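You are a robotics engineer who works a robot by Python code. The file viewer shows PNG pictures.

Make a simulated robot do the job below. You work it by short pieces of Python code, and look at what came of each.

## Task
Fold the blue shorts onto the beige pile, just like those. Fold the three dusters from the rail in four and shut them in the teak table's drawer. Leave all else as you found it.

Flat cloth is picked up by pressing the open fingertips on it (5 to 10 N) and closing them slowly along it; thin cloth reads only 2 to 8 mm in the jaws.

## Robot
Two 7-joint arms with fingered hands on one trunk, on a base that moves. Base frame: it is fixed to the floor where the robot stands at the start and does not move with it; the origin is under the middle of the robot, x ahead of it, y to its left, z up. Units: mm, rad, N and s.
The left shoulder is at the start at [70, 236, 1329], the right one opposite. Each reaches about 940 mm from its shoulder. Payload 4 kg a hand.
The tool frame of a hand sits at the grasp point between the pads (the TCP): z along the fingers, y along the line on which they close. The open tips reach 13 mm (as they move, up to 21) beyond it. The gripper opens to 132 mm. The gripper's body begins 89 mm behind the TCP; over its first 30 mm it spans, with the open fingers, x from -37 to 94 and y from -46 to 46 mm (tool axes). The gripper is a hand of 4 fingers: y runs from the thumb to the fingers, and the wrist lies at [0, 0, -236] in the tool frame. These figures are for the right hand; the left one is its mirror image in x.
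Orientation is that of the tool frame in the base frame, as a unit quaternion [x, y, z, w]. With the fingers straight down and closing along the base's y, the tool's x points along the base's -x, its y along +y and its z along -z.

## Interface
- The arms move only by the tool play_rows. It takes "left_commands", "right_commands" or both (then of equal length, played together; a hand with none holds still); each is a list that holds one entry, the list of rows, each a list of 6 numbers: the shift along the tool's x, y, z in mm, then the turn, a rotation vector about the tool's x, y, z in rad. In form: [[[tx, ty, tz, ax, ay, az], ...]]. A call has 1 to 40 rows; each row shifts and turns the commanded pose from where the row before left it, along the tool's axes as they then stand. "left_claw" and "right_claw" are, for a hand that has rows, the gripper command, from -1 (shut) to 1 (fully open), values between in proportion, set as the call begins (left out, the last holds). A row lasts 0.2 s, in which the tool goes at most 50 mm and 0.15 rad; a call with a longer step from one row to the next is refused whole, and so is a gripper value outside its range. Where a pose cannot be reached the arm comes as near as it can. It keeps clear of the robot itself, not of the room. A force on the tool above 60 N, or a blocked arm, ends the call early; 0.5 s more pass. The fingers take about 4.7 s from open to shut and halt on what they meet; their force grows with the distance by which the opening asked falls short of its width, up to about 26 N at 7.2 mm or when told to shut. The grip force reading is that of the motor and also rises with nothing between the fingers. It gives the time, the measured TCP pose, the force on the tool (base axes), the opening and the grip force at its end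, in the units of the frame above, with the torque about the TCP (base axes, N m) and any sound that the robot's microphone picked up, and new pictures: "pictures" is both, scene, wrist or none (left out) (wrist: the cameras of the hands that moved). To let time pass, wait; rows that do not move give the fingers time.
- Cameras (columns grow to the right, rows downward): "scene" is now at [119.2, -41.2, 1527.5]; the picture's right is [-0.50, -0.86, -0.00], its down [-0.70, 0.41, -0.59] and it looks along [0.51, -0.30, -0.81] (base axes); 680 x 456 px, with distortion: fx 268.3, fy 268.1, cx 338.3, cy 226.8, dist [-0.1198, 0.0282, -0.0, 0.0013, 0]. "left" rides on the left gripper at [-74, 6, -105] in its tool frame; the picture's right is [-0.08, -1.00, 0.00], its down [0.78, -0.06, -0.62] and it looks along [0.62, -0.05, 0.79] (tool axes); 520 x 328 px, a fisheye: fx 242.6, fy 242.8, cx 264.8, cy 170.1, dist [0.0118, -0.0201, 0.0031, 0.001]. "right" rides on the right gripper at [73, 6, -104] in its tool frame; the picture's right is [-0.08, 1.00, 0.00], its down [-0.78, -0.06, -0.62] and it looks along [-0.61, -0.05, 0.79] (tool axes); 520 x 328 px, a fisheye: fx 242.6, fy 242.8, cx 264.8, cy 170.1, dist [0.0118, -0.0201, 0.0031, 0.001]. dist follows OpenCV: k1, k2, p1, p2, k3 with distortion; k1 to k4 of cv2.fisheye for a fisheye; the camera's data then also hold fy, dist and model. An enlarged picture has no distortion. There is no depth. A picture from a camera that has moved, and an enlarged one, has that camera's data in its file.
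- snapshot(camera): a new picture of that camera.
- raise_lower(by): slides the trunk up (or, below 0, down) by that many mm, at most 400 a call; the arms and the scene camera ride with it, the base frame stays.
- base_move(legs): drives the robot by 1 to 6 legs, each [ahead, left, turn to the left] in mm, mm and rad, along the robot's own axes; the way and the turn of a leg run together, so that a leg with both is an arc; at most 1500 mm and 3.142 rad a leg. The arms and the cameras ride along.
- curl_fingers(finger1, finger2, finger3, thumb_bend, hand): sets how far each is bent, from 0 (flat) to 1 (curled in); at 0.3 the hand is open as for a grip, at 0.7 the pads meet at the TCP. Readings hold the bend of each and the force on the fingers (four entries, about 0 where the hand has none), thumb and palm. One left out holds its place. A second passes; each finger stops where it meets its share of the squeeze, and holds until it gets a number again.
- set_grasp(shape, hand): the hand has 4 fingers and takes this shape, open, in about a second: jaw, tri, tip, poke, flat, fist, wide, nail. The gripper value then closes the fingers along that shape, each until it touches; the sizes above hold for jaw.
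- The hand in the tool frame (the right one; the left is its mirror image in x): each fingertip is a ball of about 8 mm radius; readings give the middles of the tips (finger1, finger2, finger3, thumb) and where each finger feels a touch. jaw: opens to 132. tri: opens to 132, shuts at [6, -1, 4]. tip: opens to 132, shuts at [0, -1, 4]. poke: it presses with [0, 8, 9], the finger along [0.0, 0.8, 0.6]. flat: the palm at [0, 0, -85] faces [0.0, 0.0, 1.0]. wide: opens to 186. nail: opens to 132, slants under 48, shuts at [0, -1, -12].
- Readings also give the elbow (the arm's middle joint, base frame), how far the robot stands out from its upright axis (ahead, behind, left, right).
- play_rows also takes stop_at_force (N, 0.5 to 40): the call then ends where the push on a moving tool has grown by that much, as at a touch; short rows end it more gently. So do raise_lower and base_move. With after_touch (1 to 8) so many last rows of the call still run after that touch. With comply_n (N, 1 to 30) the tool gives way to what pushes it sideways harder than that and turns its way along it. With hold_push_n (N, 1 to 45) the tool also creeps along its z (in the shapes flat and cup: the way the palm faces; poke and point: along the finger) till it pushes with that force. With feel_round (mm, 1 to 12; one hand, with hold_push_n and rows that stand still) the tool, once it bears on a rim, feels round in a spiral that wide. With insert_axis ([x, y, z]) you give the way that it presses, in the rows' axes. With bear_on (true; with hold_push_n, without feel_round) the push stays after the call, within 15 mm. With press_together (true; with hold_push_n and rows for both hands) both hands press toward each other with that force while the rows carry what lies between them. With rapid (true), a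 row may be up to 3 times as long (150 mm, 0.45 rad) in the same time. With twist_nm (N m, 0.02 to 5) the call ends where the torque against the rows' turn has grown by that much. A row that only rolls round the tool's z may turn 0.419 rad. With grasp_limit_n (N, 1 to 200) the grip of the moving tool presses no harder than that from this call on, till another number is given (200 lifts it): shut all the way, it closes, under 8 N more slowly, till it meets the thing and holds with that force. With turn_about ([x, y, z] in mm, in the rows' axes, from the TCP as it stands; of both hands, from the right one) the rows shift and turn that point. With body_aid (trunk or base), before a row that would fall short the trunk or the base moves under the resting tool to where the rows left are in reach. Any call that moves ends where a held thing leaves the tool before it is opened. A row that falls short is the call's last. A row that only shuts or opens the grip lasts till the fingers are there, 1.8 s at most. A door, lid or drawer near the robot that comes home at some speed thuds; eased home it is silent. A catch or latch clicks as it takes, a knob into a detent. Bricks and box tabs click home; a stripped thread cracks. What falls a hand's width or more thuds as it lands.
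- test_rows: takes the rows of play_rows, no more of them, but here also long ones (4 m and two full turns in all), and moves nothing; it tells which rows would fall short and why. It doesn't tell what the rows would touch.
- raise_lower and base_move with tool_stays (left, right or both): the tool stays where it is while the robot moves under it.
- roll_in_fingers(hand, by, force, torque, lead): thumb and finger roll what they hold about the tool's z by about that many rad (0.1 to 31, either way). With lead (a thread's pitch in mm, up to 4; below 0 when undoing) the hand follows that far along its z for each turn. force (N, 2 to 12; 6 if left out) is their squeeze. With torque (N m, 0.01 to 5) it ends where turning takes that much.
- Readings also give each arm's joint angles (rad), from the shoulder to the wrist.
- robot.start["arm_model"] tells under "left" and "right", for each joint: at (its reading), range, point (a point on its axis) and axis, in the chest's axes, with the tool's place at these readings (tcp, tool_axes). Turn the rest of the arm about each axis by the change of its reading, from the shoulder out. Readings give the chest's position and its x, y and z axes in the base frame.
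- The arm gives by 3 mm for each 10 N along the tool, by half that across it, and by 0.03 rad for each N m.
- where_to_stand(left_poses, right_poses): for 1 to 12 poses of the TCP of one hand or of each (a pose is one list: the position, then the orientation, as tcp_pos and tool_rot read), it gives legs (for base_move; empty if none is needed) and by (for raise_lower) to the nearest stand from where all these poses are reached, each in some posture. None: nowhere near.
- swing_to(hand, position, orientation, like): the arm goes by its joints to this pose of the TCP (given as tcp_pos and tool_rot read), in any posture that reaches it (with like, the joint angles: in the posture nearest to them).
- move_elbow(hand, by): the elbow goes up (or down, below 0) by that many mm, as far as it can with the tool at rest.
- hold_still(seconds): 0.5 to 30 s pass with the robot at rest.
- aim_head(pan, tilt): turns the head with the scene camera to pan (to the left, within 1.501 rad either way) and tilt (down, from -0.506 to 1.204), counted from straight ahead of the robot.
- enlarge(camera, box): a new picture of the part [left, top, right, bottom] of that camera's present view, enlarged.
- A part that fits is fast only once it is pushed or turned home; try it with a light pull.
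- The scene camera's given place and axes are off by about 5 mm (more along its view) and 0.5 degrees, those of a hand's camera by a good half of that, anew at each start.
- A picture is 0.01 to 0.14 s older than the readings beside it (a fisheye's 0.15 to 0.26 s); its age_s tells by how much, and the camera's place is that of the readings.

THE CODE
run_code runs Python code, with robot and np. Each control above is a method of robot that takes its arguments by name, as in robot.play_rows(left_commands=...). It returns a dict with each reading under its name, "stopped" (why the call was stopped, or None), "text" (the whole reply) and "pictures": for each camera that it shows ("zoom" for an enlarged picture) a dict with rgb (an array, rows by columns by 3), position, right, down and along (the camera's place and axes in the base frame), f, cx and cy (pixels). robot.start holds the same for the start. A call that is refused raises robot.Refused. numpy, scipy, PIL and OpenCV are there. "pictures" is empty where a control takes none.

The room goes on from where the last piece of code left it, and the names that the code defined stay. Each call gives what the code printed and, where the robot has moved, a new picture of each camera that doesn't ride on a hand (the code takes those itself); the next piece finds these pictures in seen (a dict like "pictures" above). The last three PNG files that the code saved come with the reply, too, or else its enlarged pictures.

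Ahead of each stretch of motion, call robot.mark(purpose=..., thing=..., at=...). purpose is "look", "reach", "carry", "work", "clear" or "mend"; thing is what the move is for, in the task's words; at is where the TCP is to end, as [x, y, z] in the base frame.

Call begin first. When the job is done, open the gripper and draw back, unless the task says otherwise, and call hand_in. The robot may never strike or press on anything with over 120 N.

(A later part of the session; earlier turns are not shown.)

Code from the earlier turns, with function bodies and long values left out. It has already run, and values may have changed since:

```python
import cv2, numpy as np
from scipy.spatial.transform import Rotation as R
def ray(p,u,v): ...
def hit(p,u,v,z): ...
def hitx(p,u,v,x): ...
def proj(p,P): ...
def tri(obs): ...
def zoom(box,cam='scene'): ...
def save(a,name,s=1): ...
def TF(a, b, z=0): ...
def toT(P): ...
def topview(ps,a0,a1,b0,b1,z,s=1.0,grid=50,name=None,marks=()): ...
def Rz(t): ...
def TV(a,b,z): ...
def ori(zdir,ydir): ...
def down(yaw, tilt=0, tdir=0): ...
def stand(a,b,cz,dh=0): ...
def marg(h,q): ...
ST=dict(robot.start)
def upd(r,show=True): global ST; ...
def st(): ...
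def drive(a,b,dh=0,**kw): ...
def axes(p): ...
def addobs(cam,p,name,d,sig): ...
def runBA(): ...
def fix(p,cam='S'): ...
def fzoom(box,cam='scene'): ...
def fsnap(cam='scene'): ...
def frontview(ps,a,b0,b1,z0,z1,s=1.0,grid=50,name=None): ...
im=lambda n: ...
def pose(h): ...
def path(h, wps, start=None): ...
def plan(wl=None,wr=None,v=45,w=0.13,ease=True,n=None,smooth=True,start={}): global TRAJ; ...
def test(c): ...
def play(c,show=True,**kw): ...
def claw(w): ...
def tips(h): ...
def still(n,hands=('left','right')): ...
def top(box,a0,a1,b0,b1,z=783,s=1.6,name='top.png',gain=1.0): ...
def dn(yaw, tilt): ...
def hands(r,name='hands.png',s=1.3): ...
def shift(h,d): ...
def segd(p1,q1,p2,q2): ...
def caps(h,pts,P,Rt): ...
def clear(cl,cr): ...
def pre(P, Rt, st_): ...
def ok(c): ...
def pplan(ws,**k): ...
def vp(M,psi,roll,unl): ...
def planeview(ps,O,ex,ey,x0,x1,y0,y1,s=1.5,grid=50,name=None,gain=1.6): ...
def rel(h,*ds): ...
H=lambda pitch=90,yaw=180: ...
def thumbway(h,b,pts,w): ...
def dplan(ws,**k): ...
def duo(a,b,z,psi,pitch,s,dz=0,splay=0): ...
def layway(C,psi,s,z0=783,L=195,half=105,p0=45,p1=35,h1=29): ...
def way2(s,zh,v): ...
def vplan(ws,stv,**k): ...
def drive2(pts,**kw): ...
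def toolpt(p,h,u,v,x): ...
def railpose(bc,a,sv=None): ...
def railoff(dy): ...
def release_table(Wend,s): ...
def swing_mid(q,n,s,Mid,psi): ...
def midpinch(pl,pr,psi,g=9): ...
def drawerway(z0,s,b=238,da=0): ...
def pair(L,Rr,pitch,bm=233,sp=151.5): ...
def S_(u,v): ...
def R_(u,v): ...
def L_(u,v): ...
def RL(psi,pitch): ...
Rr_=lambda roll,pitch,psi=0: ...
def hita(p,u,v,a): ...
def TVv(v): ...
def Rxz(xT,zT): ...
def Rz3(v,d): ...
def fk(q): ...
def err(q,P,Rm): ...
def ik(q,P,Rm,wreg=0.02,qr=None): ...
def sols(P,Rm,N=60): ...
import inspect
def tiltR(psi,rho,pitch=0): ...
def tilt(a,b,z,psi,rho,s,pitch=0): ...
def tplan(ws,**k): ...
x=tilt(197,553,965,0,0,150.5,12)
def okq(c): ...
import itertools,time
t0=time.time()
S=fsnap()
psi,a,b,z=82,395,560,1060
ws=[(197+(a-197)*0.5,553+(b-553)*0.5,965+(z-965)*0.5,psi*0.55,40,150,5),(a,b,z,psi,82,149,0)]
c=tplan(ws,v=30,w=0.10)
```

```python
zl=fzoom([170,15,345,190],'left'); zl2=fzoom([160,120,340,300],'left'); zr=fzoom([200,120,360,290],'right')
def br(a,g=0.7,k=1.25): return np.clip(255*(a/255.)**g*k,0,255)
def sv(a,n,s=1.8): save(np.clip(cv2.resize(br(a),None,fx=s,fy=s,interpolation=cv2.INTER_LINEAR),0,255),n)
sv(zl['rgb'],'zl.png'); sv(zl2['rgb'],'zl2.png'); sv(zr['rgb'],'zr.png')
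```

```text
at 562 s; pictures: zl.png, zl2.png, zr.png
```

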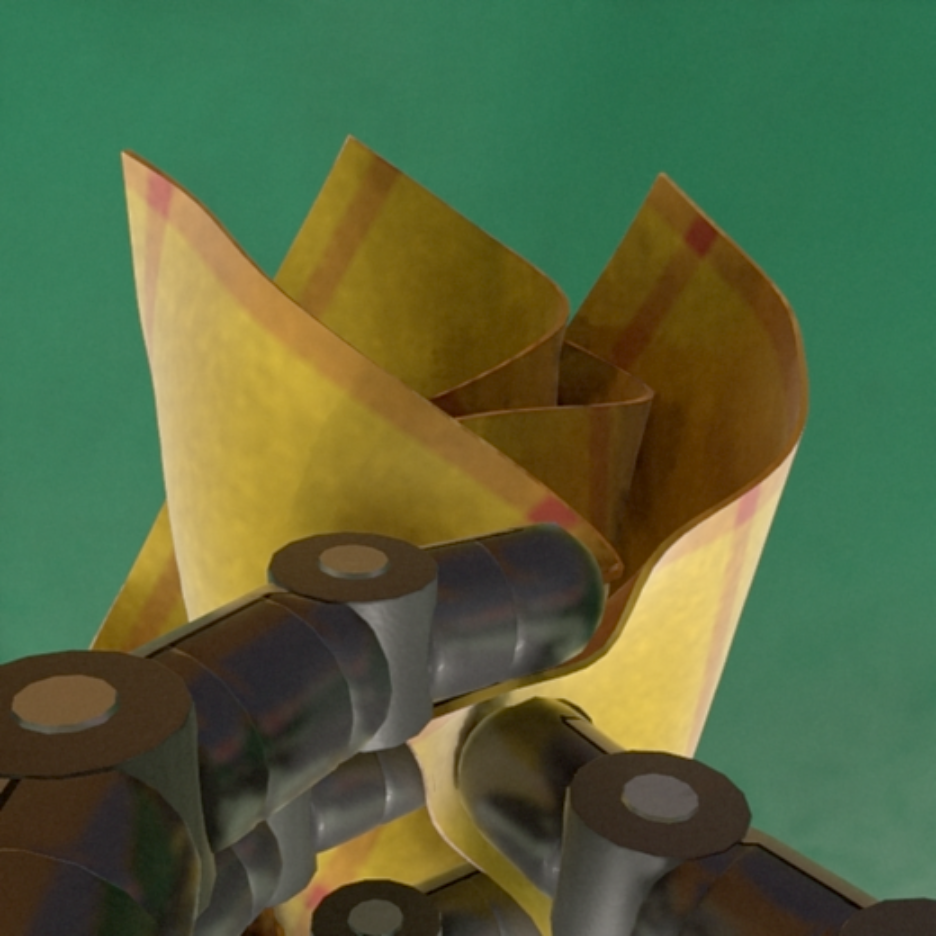

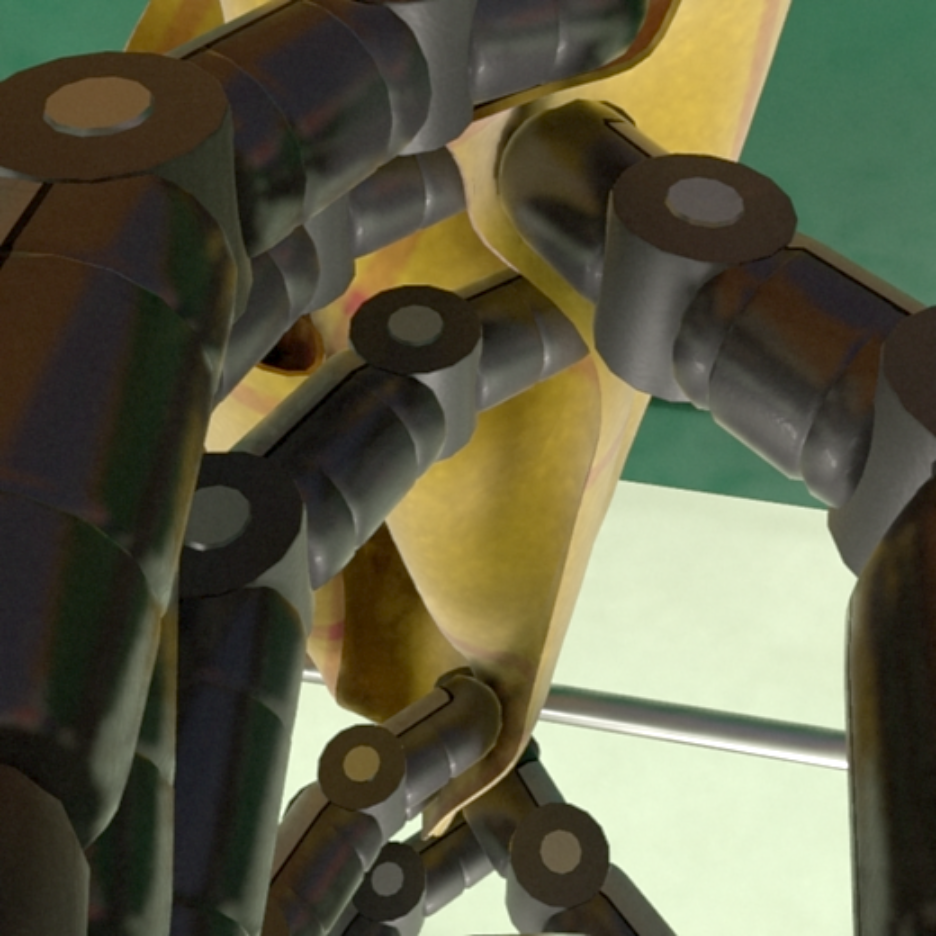

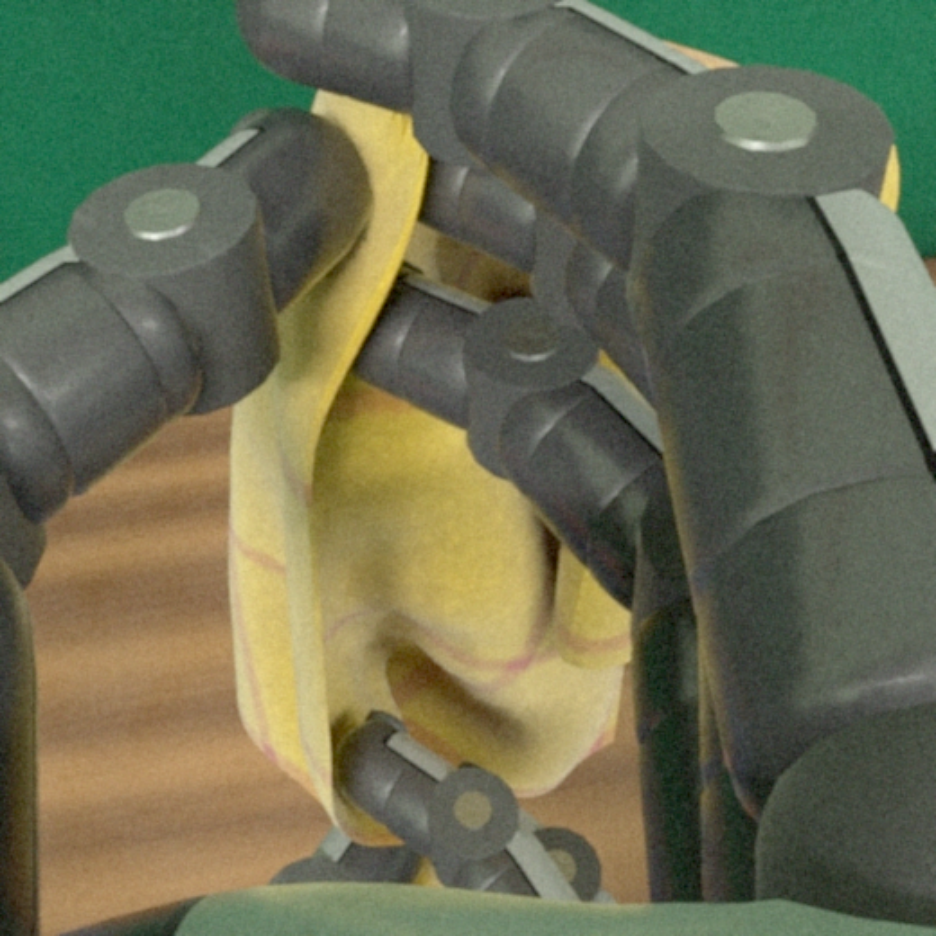

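```python
pR=toT(pose('right')[0])
def tiltAboutR(pR,psi,rho,s):
    Rm=tiltR(psi,rho); m=TF(*pR)
    return (m-Rm[:,0]*s,Rm),(m,Rm)
for psi in(82,90,98):
  for da,db,dz in((0,0,0),(50,0,30),(70,0,80),(50,-50,60)):
    w=tiltAboutR(pR+[da,db,dz],psi,112,147)
    c=plan([w[0]],[w[1]],v=30,w=0.1); g,t=okq(c); print(psi,da,db,dz,g,'' if g else t[:150])
S=fsnap(); print('far edge',toT(hit(S,340,190,783)))
```

```text
82 0 0 0 False right hand would fall short: row 3, 4, 5, 6, 7 (row 3: joint 2, 3, 5 at its end (1 is at the shoulder); short by 0.0 mm and 0.087 rad; the last pose i
82 50 0 30 False right hand would fall short: row 4, 5, 6, 7 (row 4: joint 2, 3, 5 at its end (1 is at the shoulder); short by 6.0 mm and 0.07 rad; the last pose is in
82 70 0 80 False right hand would fall short: row 4, 5 (row 4: joint 3, 5 at its end (1 is at the shoulder); short by 7.0 mm and 0.052 rad; another posture of the arm 
82 50 -50 60 False right hand would fall short: row 3, 4, 5, 6, 7 (row 3: joint 3, 5 at its end (1 is at the shoulder); short by 5.0 mm and 0.035 rad; another posture of
90 0 0 0 False right hand would fall short: row 3, 4, 5, 6, 7 (row 3: joint 2, 3, 5 at its end (1 is at the shoulder); short by 1.0 mm and 0.07 rad; the last pose is
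90 50 0 30 False right hand would fall short: row 4, 5, 6 (row 4: joint 3, 5 at its end (1 is at the shoulder); short by 9.0 mm and 0.087 rad; another posture of the a
90 70 0 80 True 
90 50 -50 60 False left hand would fall short: row 7 (row 7: the arm would meet the robot's body; short by 4.0 mm and 0.017 rad; the last pose is in reach with the trunk
98 0 0 0 False right hand would fall short: row 3, 4, 5, 6, 7 (row 3: joint 3, 5 at its end (1 is at the shoulder); short by 2.0 mm and 0.052 rad; the last pose is i
98 50 0 30 False left hand would fall short: row 8 (row 8: joint 3 at its end (1 is at the shoulder); short by 4.0 mm and 0.017 rad; the last pose is in reach with the
98 70 0 80 False right hand would fall short: row 7, 8 (row 7: joint 3 at its end (1 is at the shoulder); short by 13.0 mm and 0.07 rad; another posture of the arm rea
98 50 -50 60 False left hand would fall short: row 7 (row 7: the arm would meet the robot's body; short by 8.0 mm and 0.035 rad; the last pose is in reach with the trunk
far edge [683.4 579.  783. ]
at 562 s; pictures: scene
```

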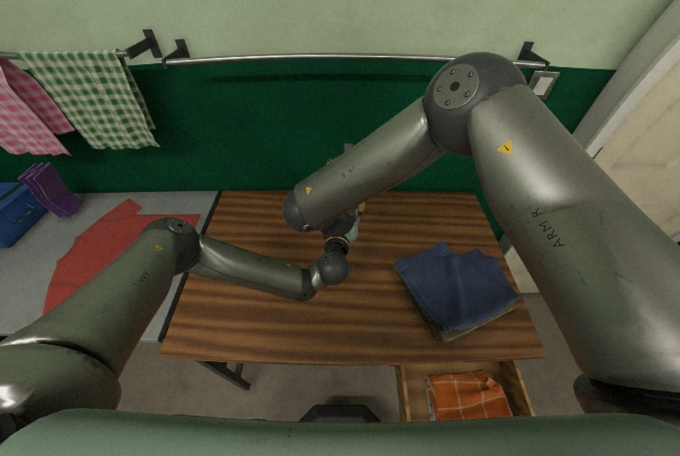

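```python
pr=pR+np.array([25,0,15]); RR=tiltR(82,89); pivot=TF(*pr)-RR[:,0]*23
RLf=tiltR(82,112); wl=(pivot-RLf[:,0]*124,RLf)
c=plan([wl],[(TF(*pr),RR)],v=20,w=0.1)
if ok(c):
    robot.mark(purpose="mend",thing="yellow duster",at=[float(x) for x in wl[0]])
    r=play(c); robot.hold_still(seconds=0.5)
    zl=fzoom([150,0,365,215],'left'); zr=fzoom([200,120,360,290],'right'); sv(zl['rgb'],'zl.png'); sv(zr['rgb'],'zr.png')
```

```text
8 rows: every row is in reach
t=564.5 stopped=None base=[376.7, -40.0, -0.136] T=[-298.7  575.6] cz=1327
  left T [ 475.8  551.7 1010.7] F [-0.3, 3.6, 3.3] w 0.0 g 11.9 q [0.86, -0.22, -2.34, 0.18, 1.07, -0.74, 0.08] elb [   9.2  714.6 1092.9]
  right T [ 428.2  559.4 1150.7] F [1.7, 0.7, -1.8] w 0.0 g 12.3 q [1.85, -0.22, -2.37, 1.48, -1.48, -1.1, -0.87] elb [  96.8  439.9 1398.1]
at 565 s; pictures: scene, zl.png, zr.png
```

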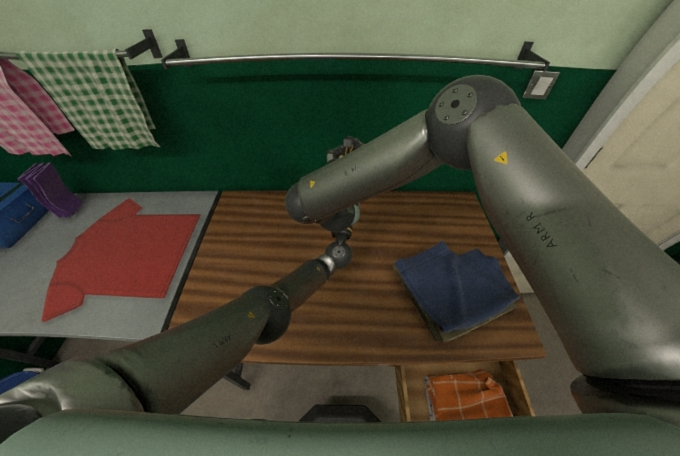

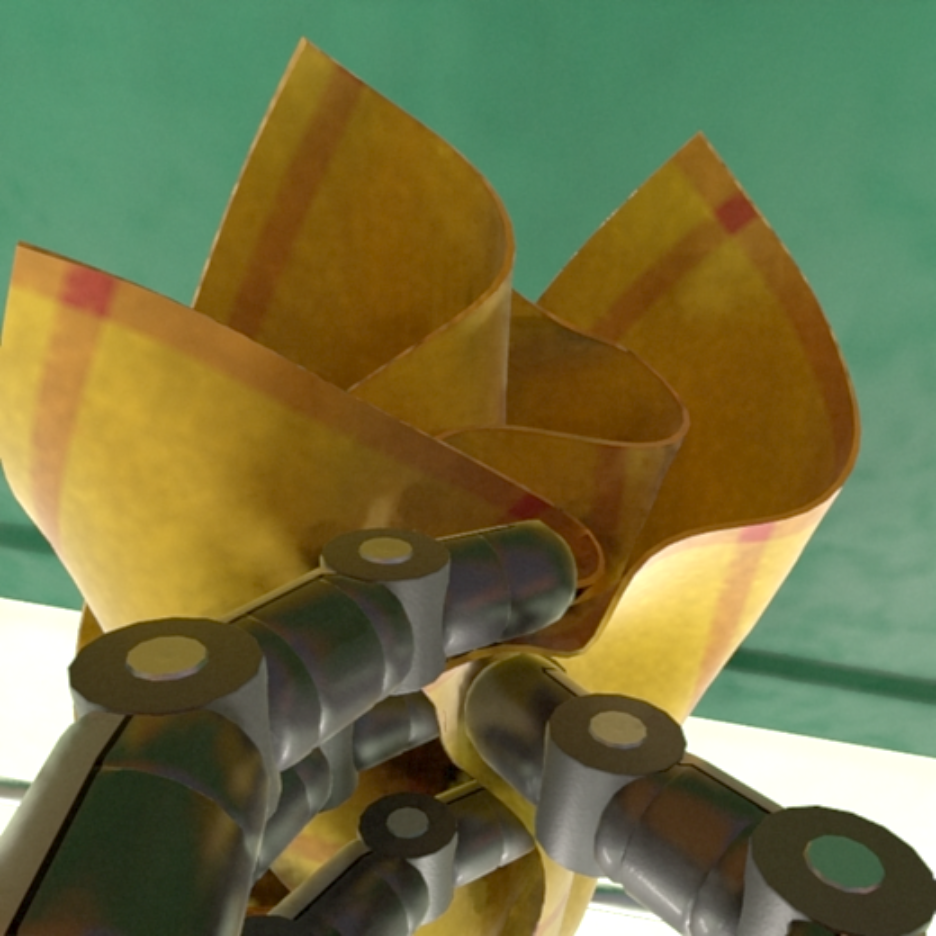

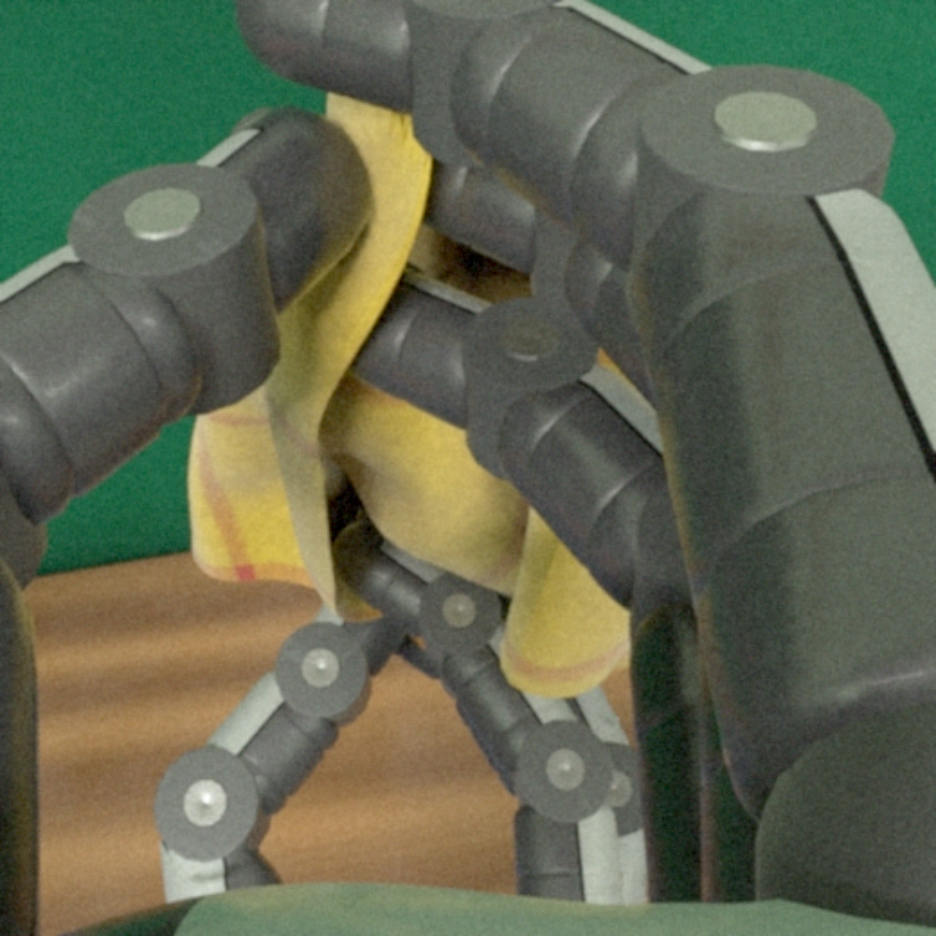

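```python
w1=tilt(395,560,1062,82,82,148); w2=tilt(350,560,1045,72,50,149)
c=plan([w1[0],w2[0]],[w1[1],w2[1]],v=24,w=0.1)
if ok(c):
    robot.mark(purpose="mend",thing="yellow duster",at=[float(x) for x in w2[0][0]])
    r=play(c); robot.hold_still(seconds=0.5)
    zl=fzoom([150,0,365,215],'left'); zr=fzoom([180,60,400,290],'right'); sv(zl['rgb'],'zl.png'); sv(zr['rgb'],'zr.png')
```

```text
14 rows: every row is in reach
t=568.4 stopped=None base=[376.7, -40.0, -0.136] T=[-298.7  575.6] cz=1328
  left T [304.2 576.1 988.9] F [3.7, -0.2, 3.6] w 0.0 g 12.0 q [0.62, 0.44, -0.92, 1.95, -0.57, -1.21, -0.22] elb [ -27.7  936.5 1074. ]
  right T [ 394.8  545.3 1101.1] F [-0.9, 1.5, -3.4] w 0.0 g 12.1 q [1.95, -0.03, -2.1, 1.51, -1.29, -0.44, -1.28] elb [  98.5  378.9 1440.8]
at 570 s; pictures: scene, zl.png, zr.png
```

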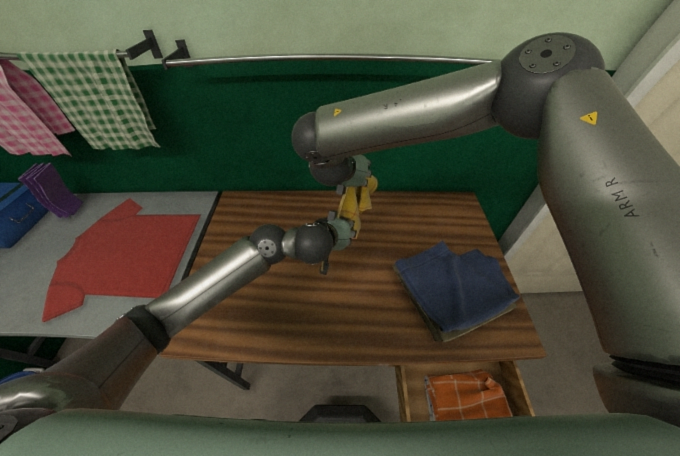

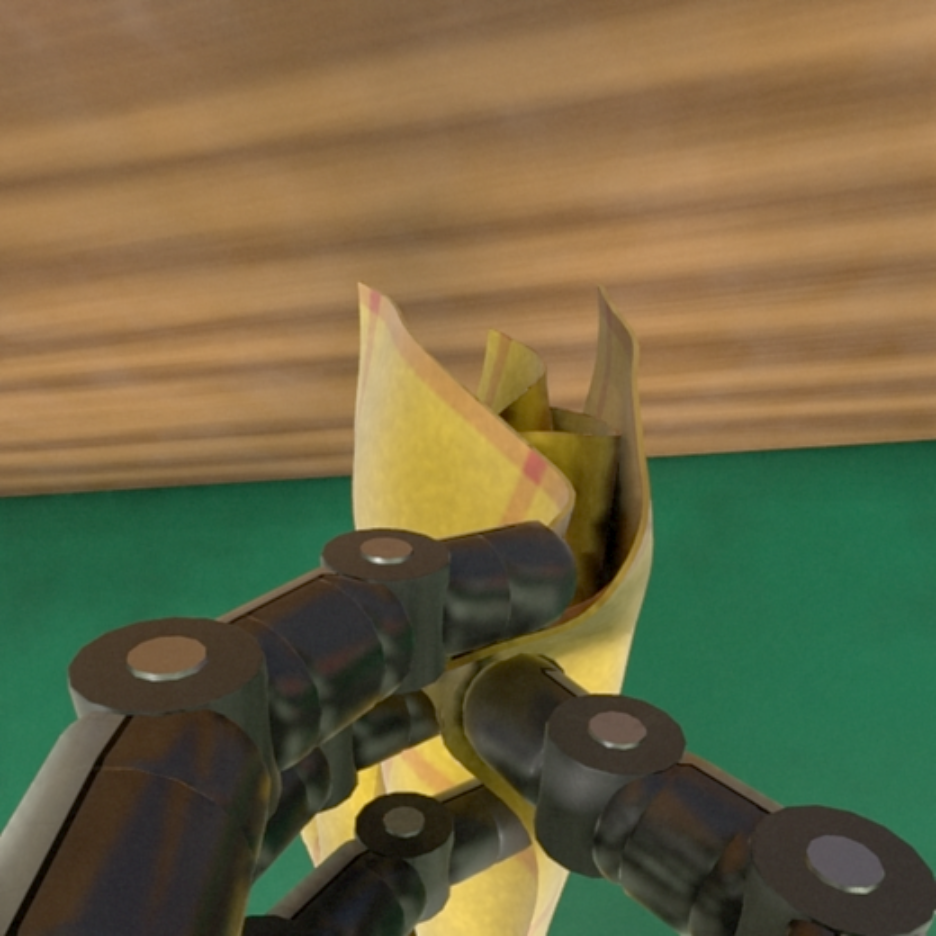

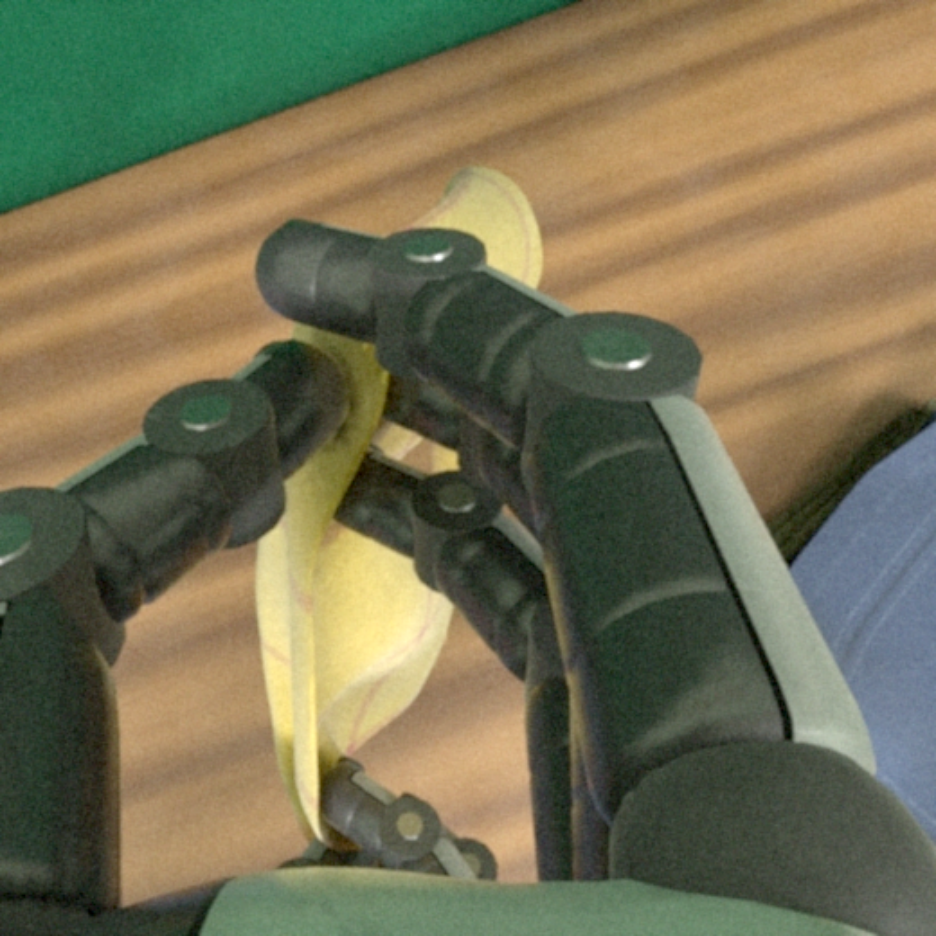

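```python
def leftAnch(pl,psi,rho,s,pitch=0):
    Rm=tiltR(psi,rho,pitch); m=TF(*pl)
    return (m,Rm),(m+Rm[:,0]*s,Rm)
for pl,psi,rho in(((270,630,1130),35,-5),((270,630,1130),25,-10),((250,630,1130),30,0),((270,630,1100),35,0)):
    w1=leftAnch((285,605,1070),50,22,148,4); w2=leftAnch(pl,psi,rho,146,8)
    c=plan([w1[0],w2[0]],[w1[1],w2[1]],v=30,w=0.11); print(pl,psi,rho,toT(w2[1][0]).round(),end=' '); ok(c)
```

```text
(270, 630, 1130) 35 -5 [ 353.  511. 1117.] 13 rows: every row is in reach
(270, 630, 1130) 25 -10 [ 331.  500. 1105.] 14 rows: every row is in reach
(250, 630, 1130) 30 0 [ 323.  504. 1130.] 13 rows: every row is in reach
(270, 630, 1100) 35 0 [ 354.  510. 1100.] 12 rows: every row is in reach
at 570 s; pictures: scene
```

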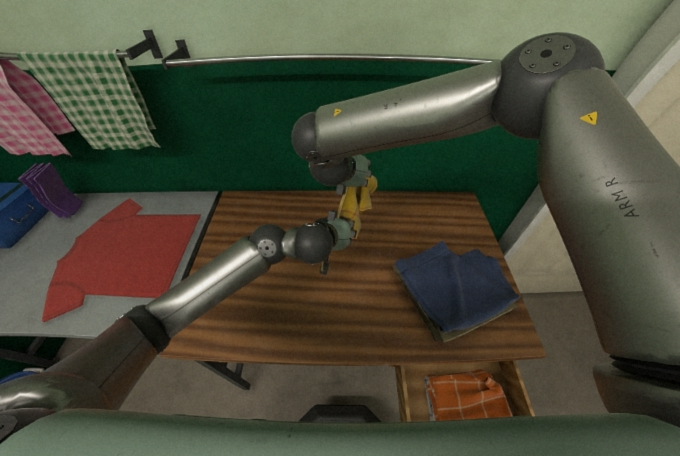

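```python
w1=leftAnch((285,605,1070),50,22,148,4); w2=leftAnch((270,630,1125),35,-5,146,8)
c=plan([w1[0],w2[0]],[w1[1],w2[1]],v=30,w=0.11)
if ok(c):
    robot.mark(purpose="mend",thing="yellow duster",at=[float(x) for x in w2[1][0]])
    r=play(c)
    pr_,Rr_=pose('right')
    c=plan(None,[(pr_-Rr_[:,2]*12,Rr_)],n=6,ease=False)
    if ok(c):
        r=play(c,right_claw=claw(50),grasp_limit_n=200)
        r=robot.hold_still(seconds=0.6); upd(r)
        PL=fsnap('left'); PR=fsnap('right'); save(np.hstack([br(PL['rgb'],0.8,1.1),br(PR['rgb'],0.8,1.1)]),'hands.png',1.3)
```

```text
13 rows: every row is in reach
t=575.1 stopped=None base=[376.7, -40.0, -0.136] T=[-298.7  575.6] cz=1327
  left T [ 268.4  630.  1124.2] F [2.2, -0.7, 0.0] w 0.0 g 12.4 q [2.13, 0.08, -2.07, 1.48, -1.32, 0.49, 0.34] elb [  72.8  811.4 1498.1]
  right T [ 354.5  510.9 1112.5] F [0.5, 0.9, -1.0] w 0.0 g 12.5 q [1.94, 0.23, -1.96, 1.19, -1.25, 0.48, -1.17] elb [  95.8  290.5 1440.2]
6 rows: every row is in reach
t=576.7 stopped=None base=[376.7, -40.0, -0.136] T=[-298.7  575.6] cz=1328
  left T [ 268.3  630.1 1124.2] F [1.5, 0.1, -0.1] w 0.0 g 11.7 q [2.13, 0.08, -2.08, 1.48, -1.32, 0.49, 0.34] elb [  72.8  811.4 1498.1]
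  right T [ 354.3  508.4 1124.8] F [1.1, 0.3, -0.8] w 49.8 g 0.0 q [1.99, 0.22, -2.01, 1.2, -1.22, 0.53, -1.15] elb [  90.6  291.9 1455. ]
t=577.4 stopped=None base=[376.7, -40.0, -0.136] T=[-298.7  575.6] cz=1328
  left T [ 268.3  630.1 1124.2] F [1.6, 0.2, -0.2] w 0.0 g 12.1 q [2.13, 0.08, -2.08, 1.48, -1.32, 0.49, 0.34] elb [  72.8  811.4 1498.1]
  right T [ 354.2  508.4 1124.7] F [1.1, 0.4, -0.9] w 49.8 g 0.1 q [1.99, 0.22, -2.01, 1.2, -1.22, 0.53, -1.15] elb [  90.8  290.7 1454.9]
at 578 s; pictures: scene, hands.png
```

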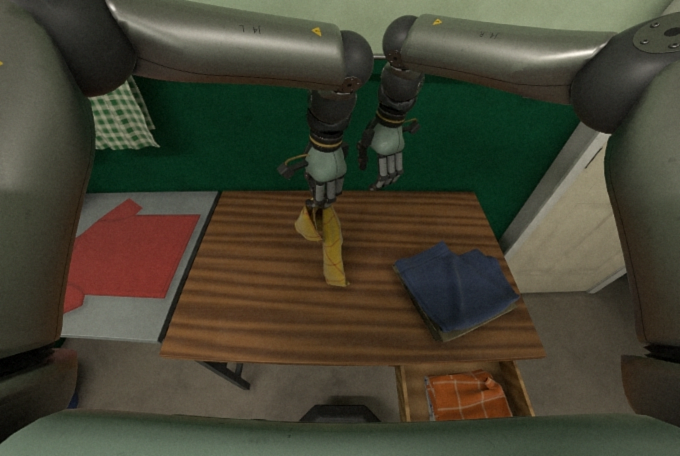

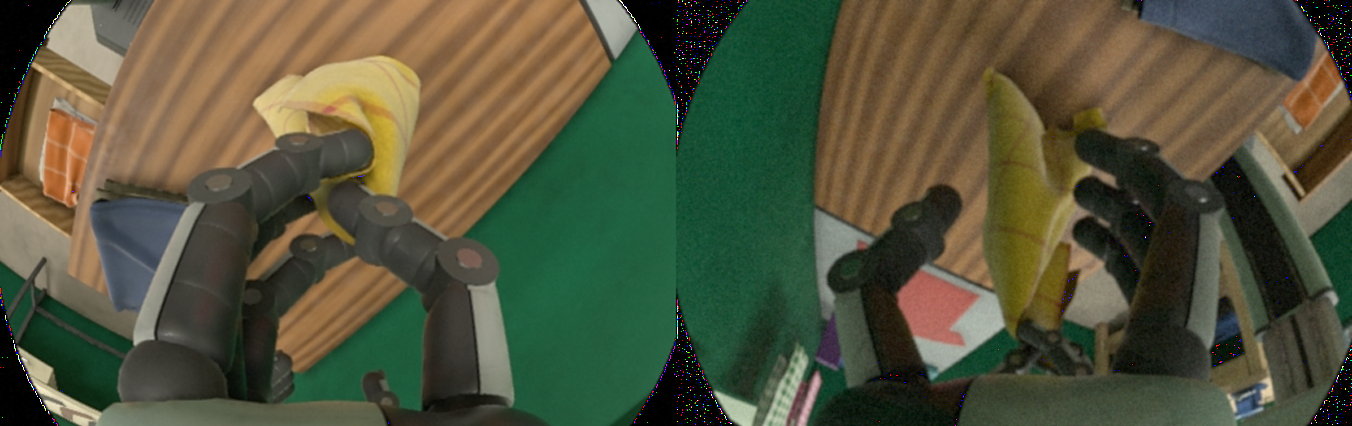

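```python
zs=fzoom([270,190,380,295]); zl=fzoom([180,20,345,160],'left'); zr=fzoom([190,40,370,290],'right')
sv(zs['rgb'],'zs.png',1.6); sv(zl['rgb'],'zl.png',1.6); sv(zr['rgb'],'zr.png',1.6); print(zs['rgb'].shape,zl['rgb'].shape,zr['rgb'].shape)
```

```text
(455, 680, 3) (520, 520, 3) (520, 520, 3)
at 580 s; pictures: zs.png, zl.png, zr.png
```

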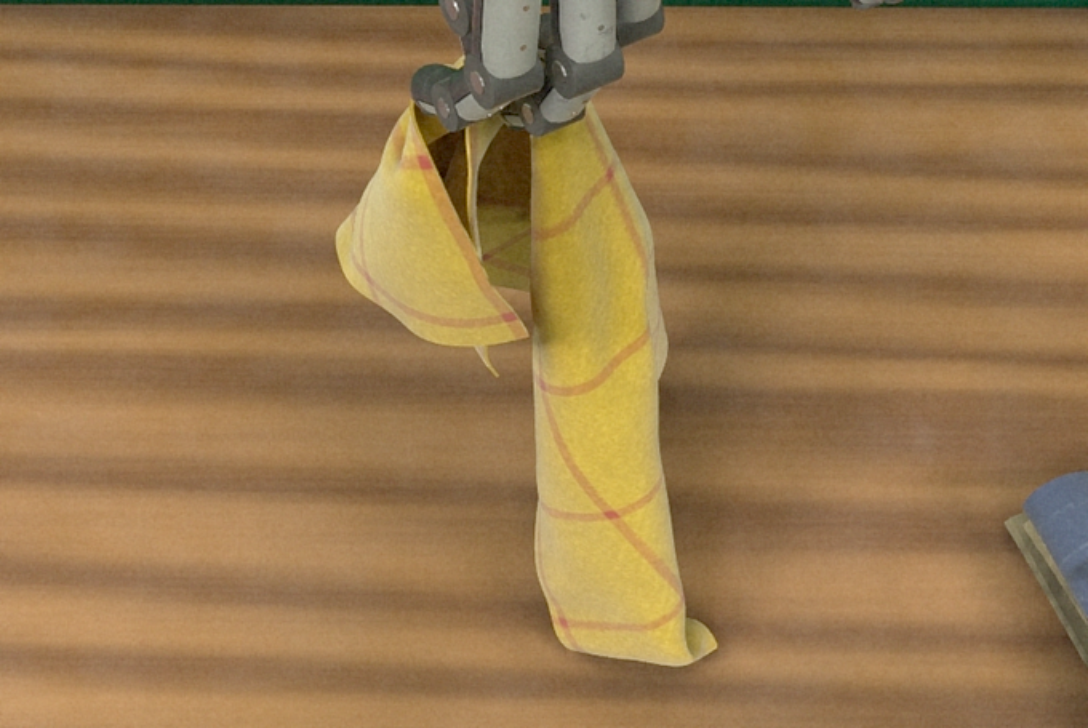

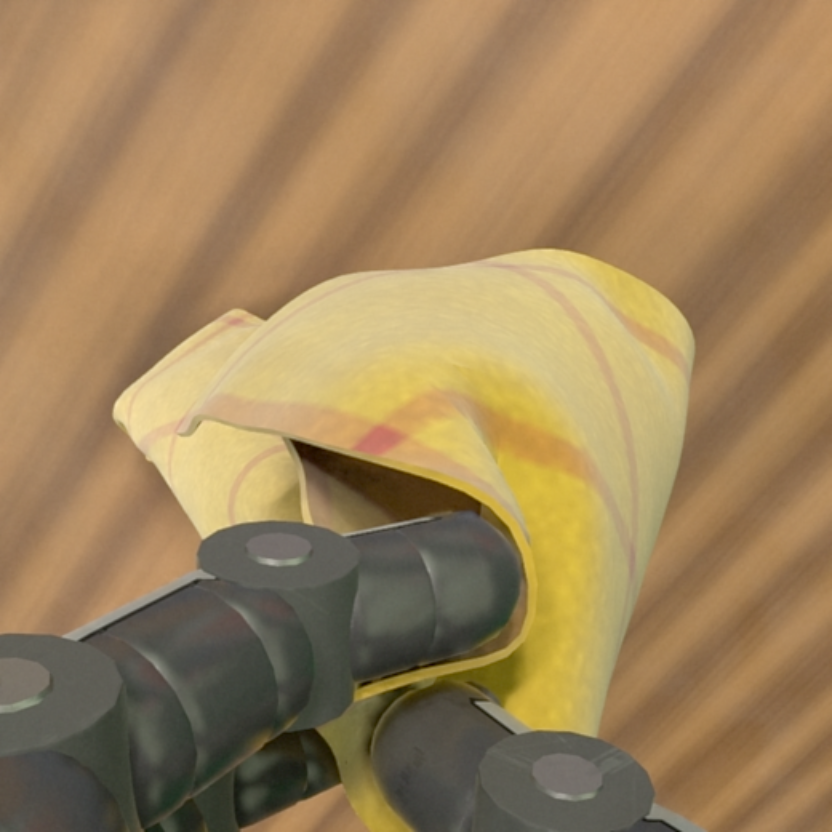

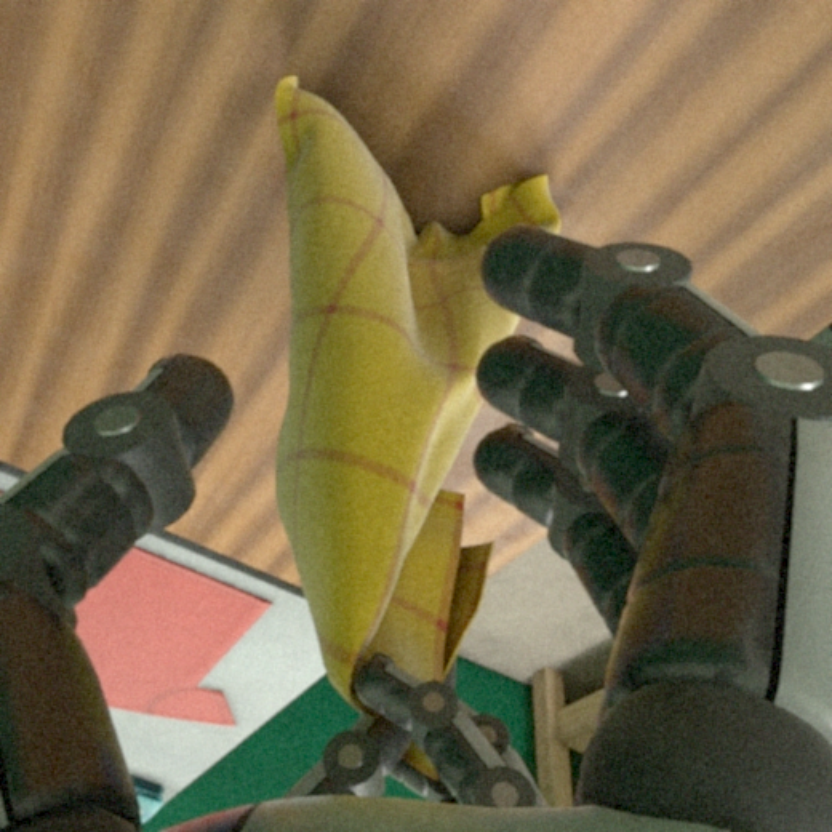

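```python
k=1.6
def T3(*obs):
    X,res=tri([(p,u/k,v/k) for p,u,v in obs]); return toT(X).round(1),res
print('F',T3((zs,527,336),(zl,178,433),(zr,492,544)),T3((zs,527,336),(zl,178,433)))
print('N',T3((zs,497,376),(zr,463,493)))
print('F red2',T3((zs,425,162),(zl,380,438)))
print('N red2?',T3((zs,470,180),(zr,440,625)))
print('F long edge', T3((zs,460,346),(zl,290,300)),T3((zs,420,338),(zl,345,275)), T3((zs,337,240),(zl,560,250)))
print(tips('left').round())
print(toT(zl['position']),toT(zr['position']),toT(zs['position']))
```

```text
F (array([ 232.7,  624.5, 1027.4]), [3.9, 2.6, 3.9]) (array([ 231.5,  623. , 1026.3]), [2.6, 2.6])
N (array([242.4, 636. , 993.4]), [3.0, 3.0])
F red2 (array([ 247.2,  654. , 1098.3]), [2.8, 2.8])
N red2? (array([ 257.8,  636.5, 1076.4]), [3.4, 3.4])
F long edge (array([ 237.1,  650.9, 1012.5]), [5.5, 5.5]) (array([ 242.2,  663.4, 1011.8]), [3.0, 3.0]) (array([ 265.3,  691.2, 1039.9]), [1.6, 1.6])
[[ 256.  650. 1124.]
 [ 258.  623. 1116.]
 [ 286.  615. 1120.]
 [ 271.  631. 1124.]]
[ 216.3  672.8 1233. ] [ 386.1  431.  1221. ] [-165.5  578.7 1534.4]
at 580 s; pictures: none, as the robot has not moved
```

```python
print(T3((zs,610,175),(zr,415,488)),T3((zs,648,335),(zr,465,370)),T3((zs,610,515),(zr,520,260)),T3((zs,560,225),(zr,440,470)))
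Rg=tiltR(-40,-80); print('axes T',[ (toT(TF(0,0,0)+Rg[:,i])).round(2) for i in range(3)])
ws=[(TF(310,440,1125),tiltR(10,-25,4)),(TF(215,470,1075),tiltR(-25,-60)),(TF(212,575,1038),Rg)]
c=plan(None,ws,v=40,w=0.13); ok(c)
c2=plan(None,ws+[(TF(226,648,1036),Rg)],v=40,w=0.13); ok(c2)
```

```text
(array([ 292.7,  594.3, 1048.3]), [2.8, 2.8]) (array([277.1, 582.5, 975.9]), [5.3, 5.3]) (array([254.5, 585.2, 870. ]), [9.4, 9.4]) (array([ 280.7,  607.4, 1027.5]), [4.2, 4.2])
axes T [array([-0.1, -0.1, -1. ]), array([-0.8,  0.6,  0. ]), array([ 0.6,  0.8, -0.2])]
16 rows: every row is in reach
18 rows: every row is in reach
at 580 s; pictures: scene
```

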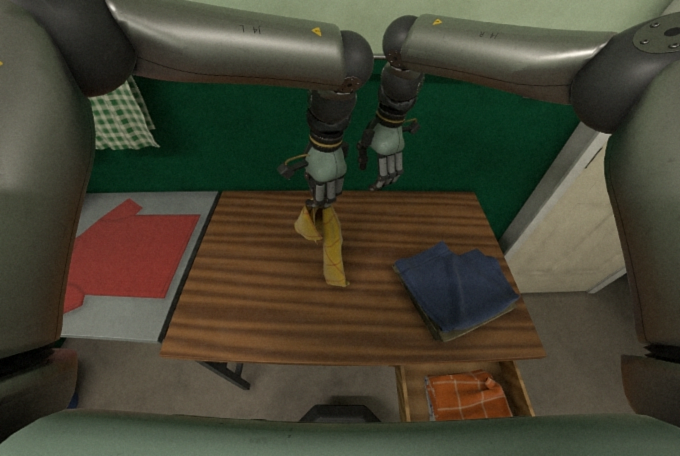

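```python
ws=[(TF(310,440,1125),tiltR(10,-25,4)),(TF(210,480,1075),tiltR(-25,-60)),(TF(214,603,1037),Rg)]
c=plan(None,ws,v=40,w=0.13)
if ok(c):
    robot.mark(purpose="mend",thing="yellow duster",at=[float(x) for x in TF(222,645,1037)])
    r=play(c,right_claw=claw(40)); upd(robot.hold_still(seconds=0.5),False)
    zs=fzoom([290,200,360,270]); zr=fzoom([170,70,350,250],'right'); zl=fzoom([150,20,345,180],'left')
    sv(zs['rgb'],'zs.png',1.6); sv(zl['rgb'],'zl.png',1.6); sv(zr['rgb'],'zr.png',1.6); print(tips('right').round(1))
```

```text
16 rows: every row is in reach
t=583.9 stopped=None base=[376.7, -40.0, -0.136] T=[-298.7  575.6] cz=1327
  left T [ 268.5  629.3 1124.4] F [1.7, 0.3, -0.1] w 0.0 g 12.0 q [2.12, 0.08, -2.08, 1.48, -1.32, 0.49, 0.33] elb [  73.3  810.5 1498. ]
  right T [ 214.3  604.3 1037.5] F [0.7, 1.1, 0.0] w 39.6 g 0.1 q [0.92, 0.86, -1.72, 2.14, 0.42, -0.35, -0.68] elb [ -34.1   97.3 1172. ]
[[ 193.   622.4 1014.5]
 [ 195.8  626.3 1036.6]
 [ 198.6  629.1 1059.3]
 [ 239.8  588.  1036.6]]
at 585 s; pictures: scene, zs.png, zl.png, zr.png
```

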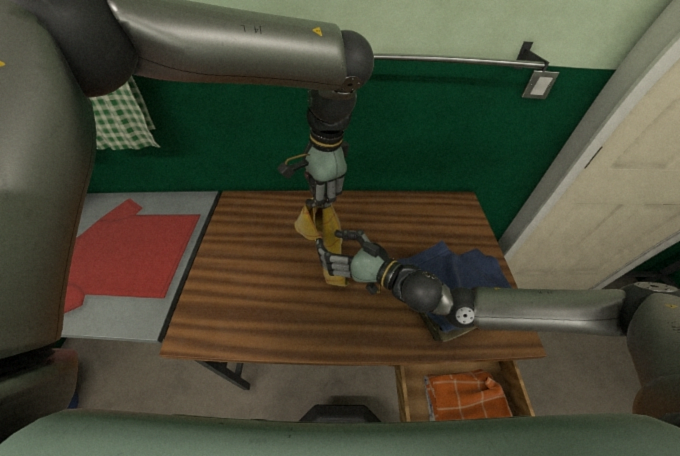

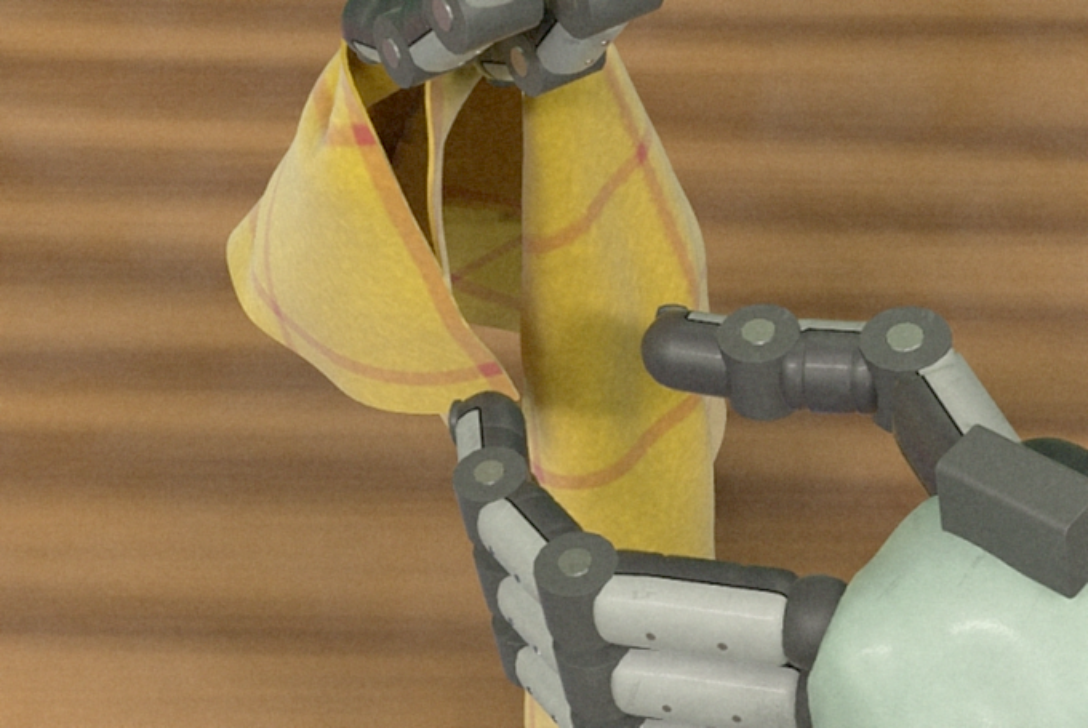

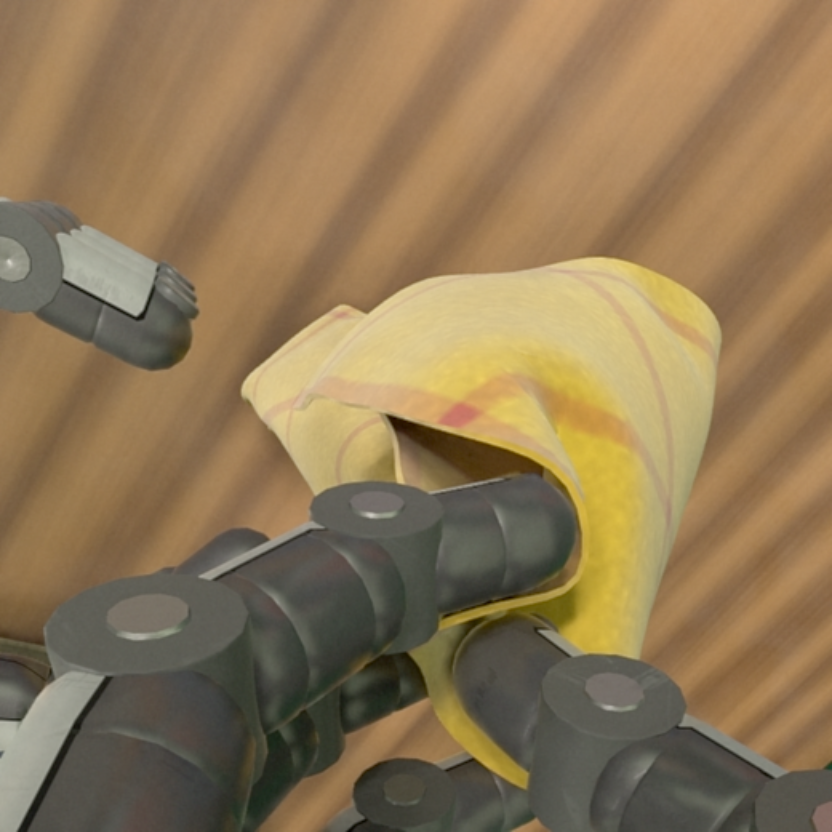

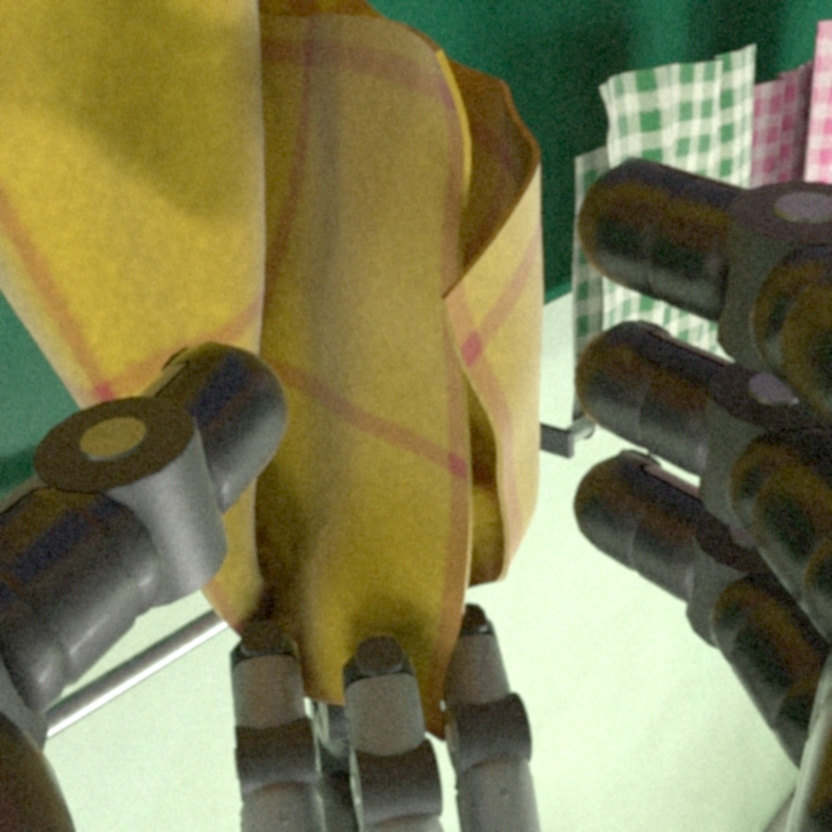

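```python
print('F',T3((zs,519,399),(zl,297,407),(zr,444,297)),T3((zs,519,399),(zr,444,297)))
print('F red1',T3((zs,489,370),(zr,470,350)))
def best(p1,uv,p2,poly):
    poly=np.array(poly,float); out=[]
    for i in range(len(poly)-1):
        for t in np.linspace(0,1,30):
            q=poly[i]*(1-t)+poly[i+1]*t; X,res=tri([(p1,uv[0]/k,uv[1]/k),(p2,q[0]/k,q[1]/k)]); out.append((res[0],X,q))
    o=min(out,key=lambda x:x[0]); return toT(o[1]).round(1),o[0],o[2].round()
Npoly=[(440,52),(462,100),(468,170),(460,270),(465,380),(470,480),(466,600),(447,700)]
Fpoly=[(444,297),(462,360),(495,430),(502,500),(505,580)]
for uv in[(445,280),(437,240),(430,190),(430,130)]: print('N',uv,best(zs,uv,zr,Npoly))
for uv in[(490,355),(460,310),(430,255),(400,195),(370,130)]: print('F',uv,best(zs,uv,zr,Fpoly))
print('thumb tip seen',T3((zs,672,352),(zr,232,400)),'told',tips('right')[3].round(1))
print('finger3 tip seen',T3((zs,492,420),(zl,158,335),(zr,618,497)),'told',tips('right')[2].round(1))
```

```text
F (array([ 230.7,  622.6, 1028.7]), [3.3, 3.1, 0.8]) (array([ 229.6,  620.2, 1029.1]), [1.4, 1.4])
F red1 (array([ 230.3,  626.4, 1039.3]), [1.0, 1.0])
N (445, 280) (array([ 238.4,  634.7, 1062.6]), 0.0, array([469., 456.]))
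N (437, 240) (array([ 240.5,  635.9, 1073.7]), 0.0, array([469., 505.]))
N (430, 190) (array([ 242.9,  636.7, 1087.4]), 0.1, array([467., 563.]))
N (430, 130) (array([ 245.4,  635.7, 1103.7]), 0.0, array([460., 631.]))
F (490, 355) (array([ 223.4,  624.2, 1054.4]), 0.0, array([498., 459.]))
F (460, 310) (array([ 228.6,  630.7, 1063.7]), 0.0, array([501., 486.]))
F (430, 255) (array([ 233.6,  636.7, 1076.6]), 0.0, array([503., 528.]))
F (400, 195) (array([ 238.9,  642.7, 1090.1]), 0.0, array([504., 566.]))
F (370, 130) (array([ 246.5,  649.9, 1101.2]), 1.4, array([505., 580.]))
thumb tip seen (array([ 238.8,  586.3, 1034.6]), [2.8, 2.8]) told [ 239.8  588.  1036.6]
finger3 tip seen (array([ 202.8,  625.1, 1055.4]), [2.7, 2.6, 0.1]) told [ 198.6  629.1 1059.3]
at 585 s; pictures: none, as the robot has not moved
```

```python
c=plan(None,[(TF(217,630,1036),Rg),(TF(216,645,1036),Rg),(TF(207,651,1036),Rg),(TF(201,657,1036),Rg)],v=8,w=0.1)
if ok(c):
    r=play(c); upd(robot.hold_still(seconds=0.5),False)
    zs=fzoom([285,200,355,270]); zr=fzoom([170,70,350,250],'right'); zl=fzoom([150,20,345,180],'left')
    sv(zs['rgb'],'zs.png',1.6); sv(zl['rgb'],'zl.png',1.6); sv(zr['rgb'],'zr.png',1.6); print(tips('right').round(1))
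```

```text
10 rows: every row is in reach
t=587.4 stopped=None base=[376.7, -40.0, -0.136] T=[-298.7  575.6] cz=1327
  left T [ 268.6  629.5 1124.4] F [1.7, 0.2, -0.1] w 0.0 g 11.8 q [2.12, 0.08, -2.08, 1.48, -1.32, 0.49, 0.33] elb [  73.3  810.5 1498. ]
  right T [ 200.9  656.3 1036.1] F [0.7, 1.2, 0.1] w 39.6 g 0.1 q [0.88, 0.71, -1.73, 2.12, 0.49, -0.47, -0.77] elb [ -12.6  138.4 1144.1]
[[ 180.   674.6 1012.8]
 [ 182.7  678.6 1034.9]
 [ 185.3  681.6 1057.7]
 [ 226.3  639.9 1035.7]]
at 588 s; pictures: scene, zs.png, zl.png, zr.png
```

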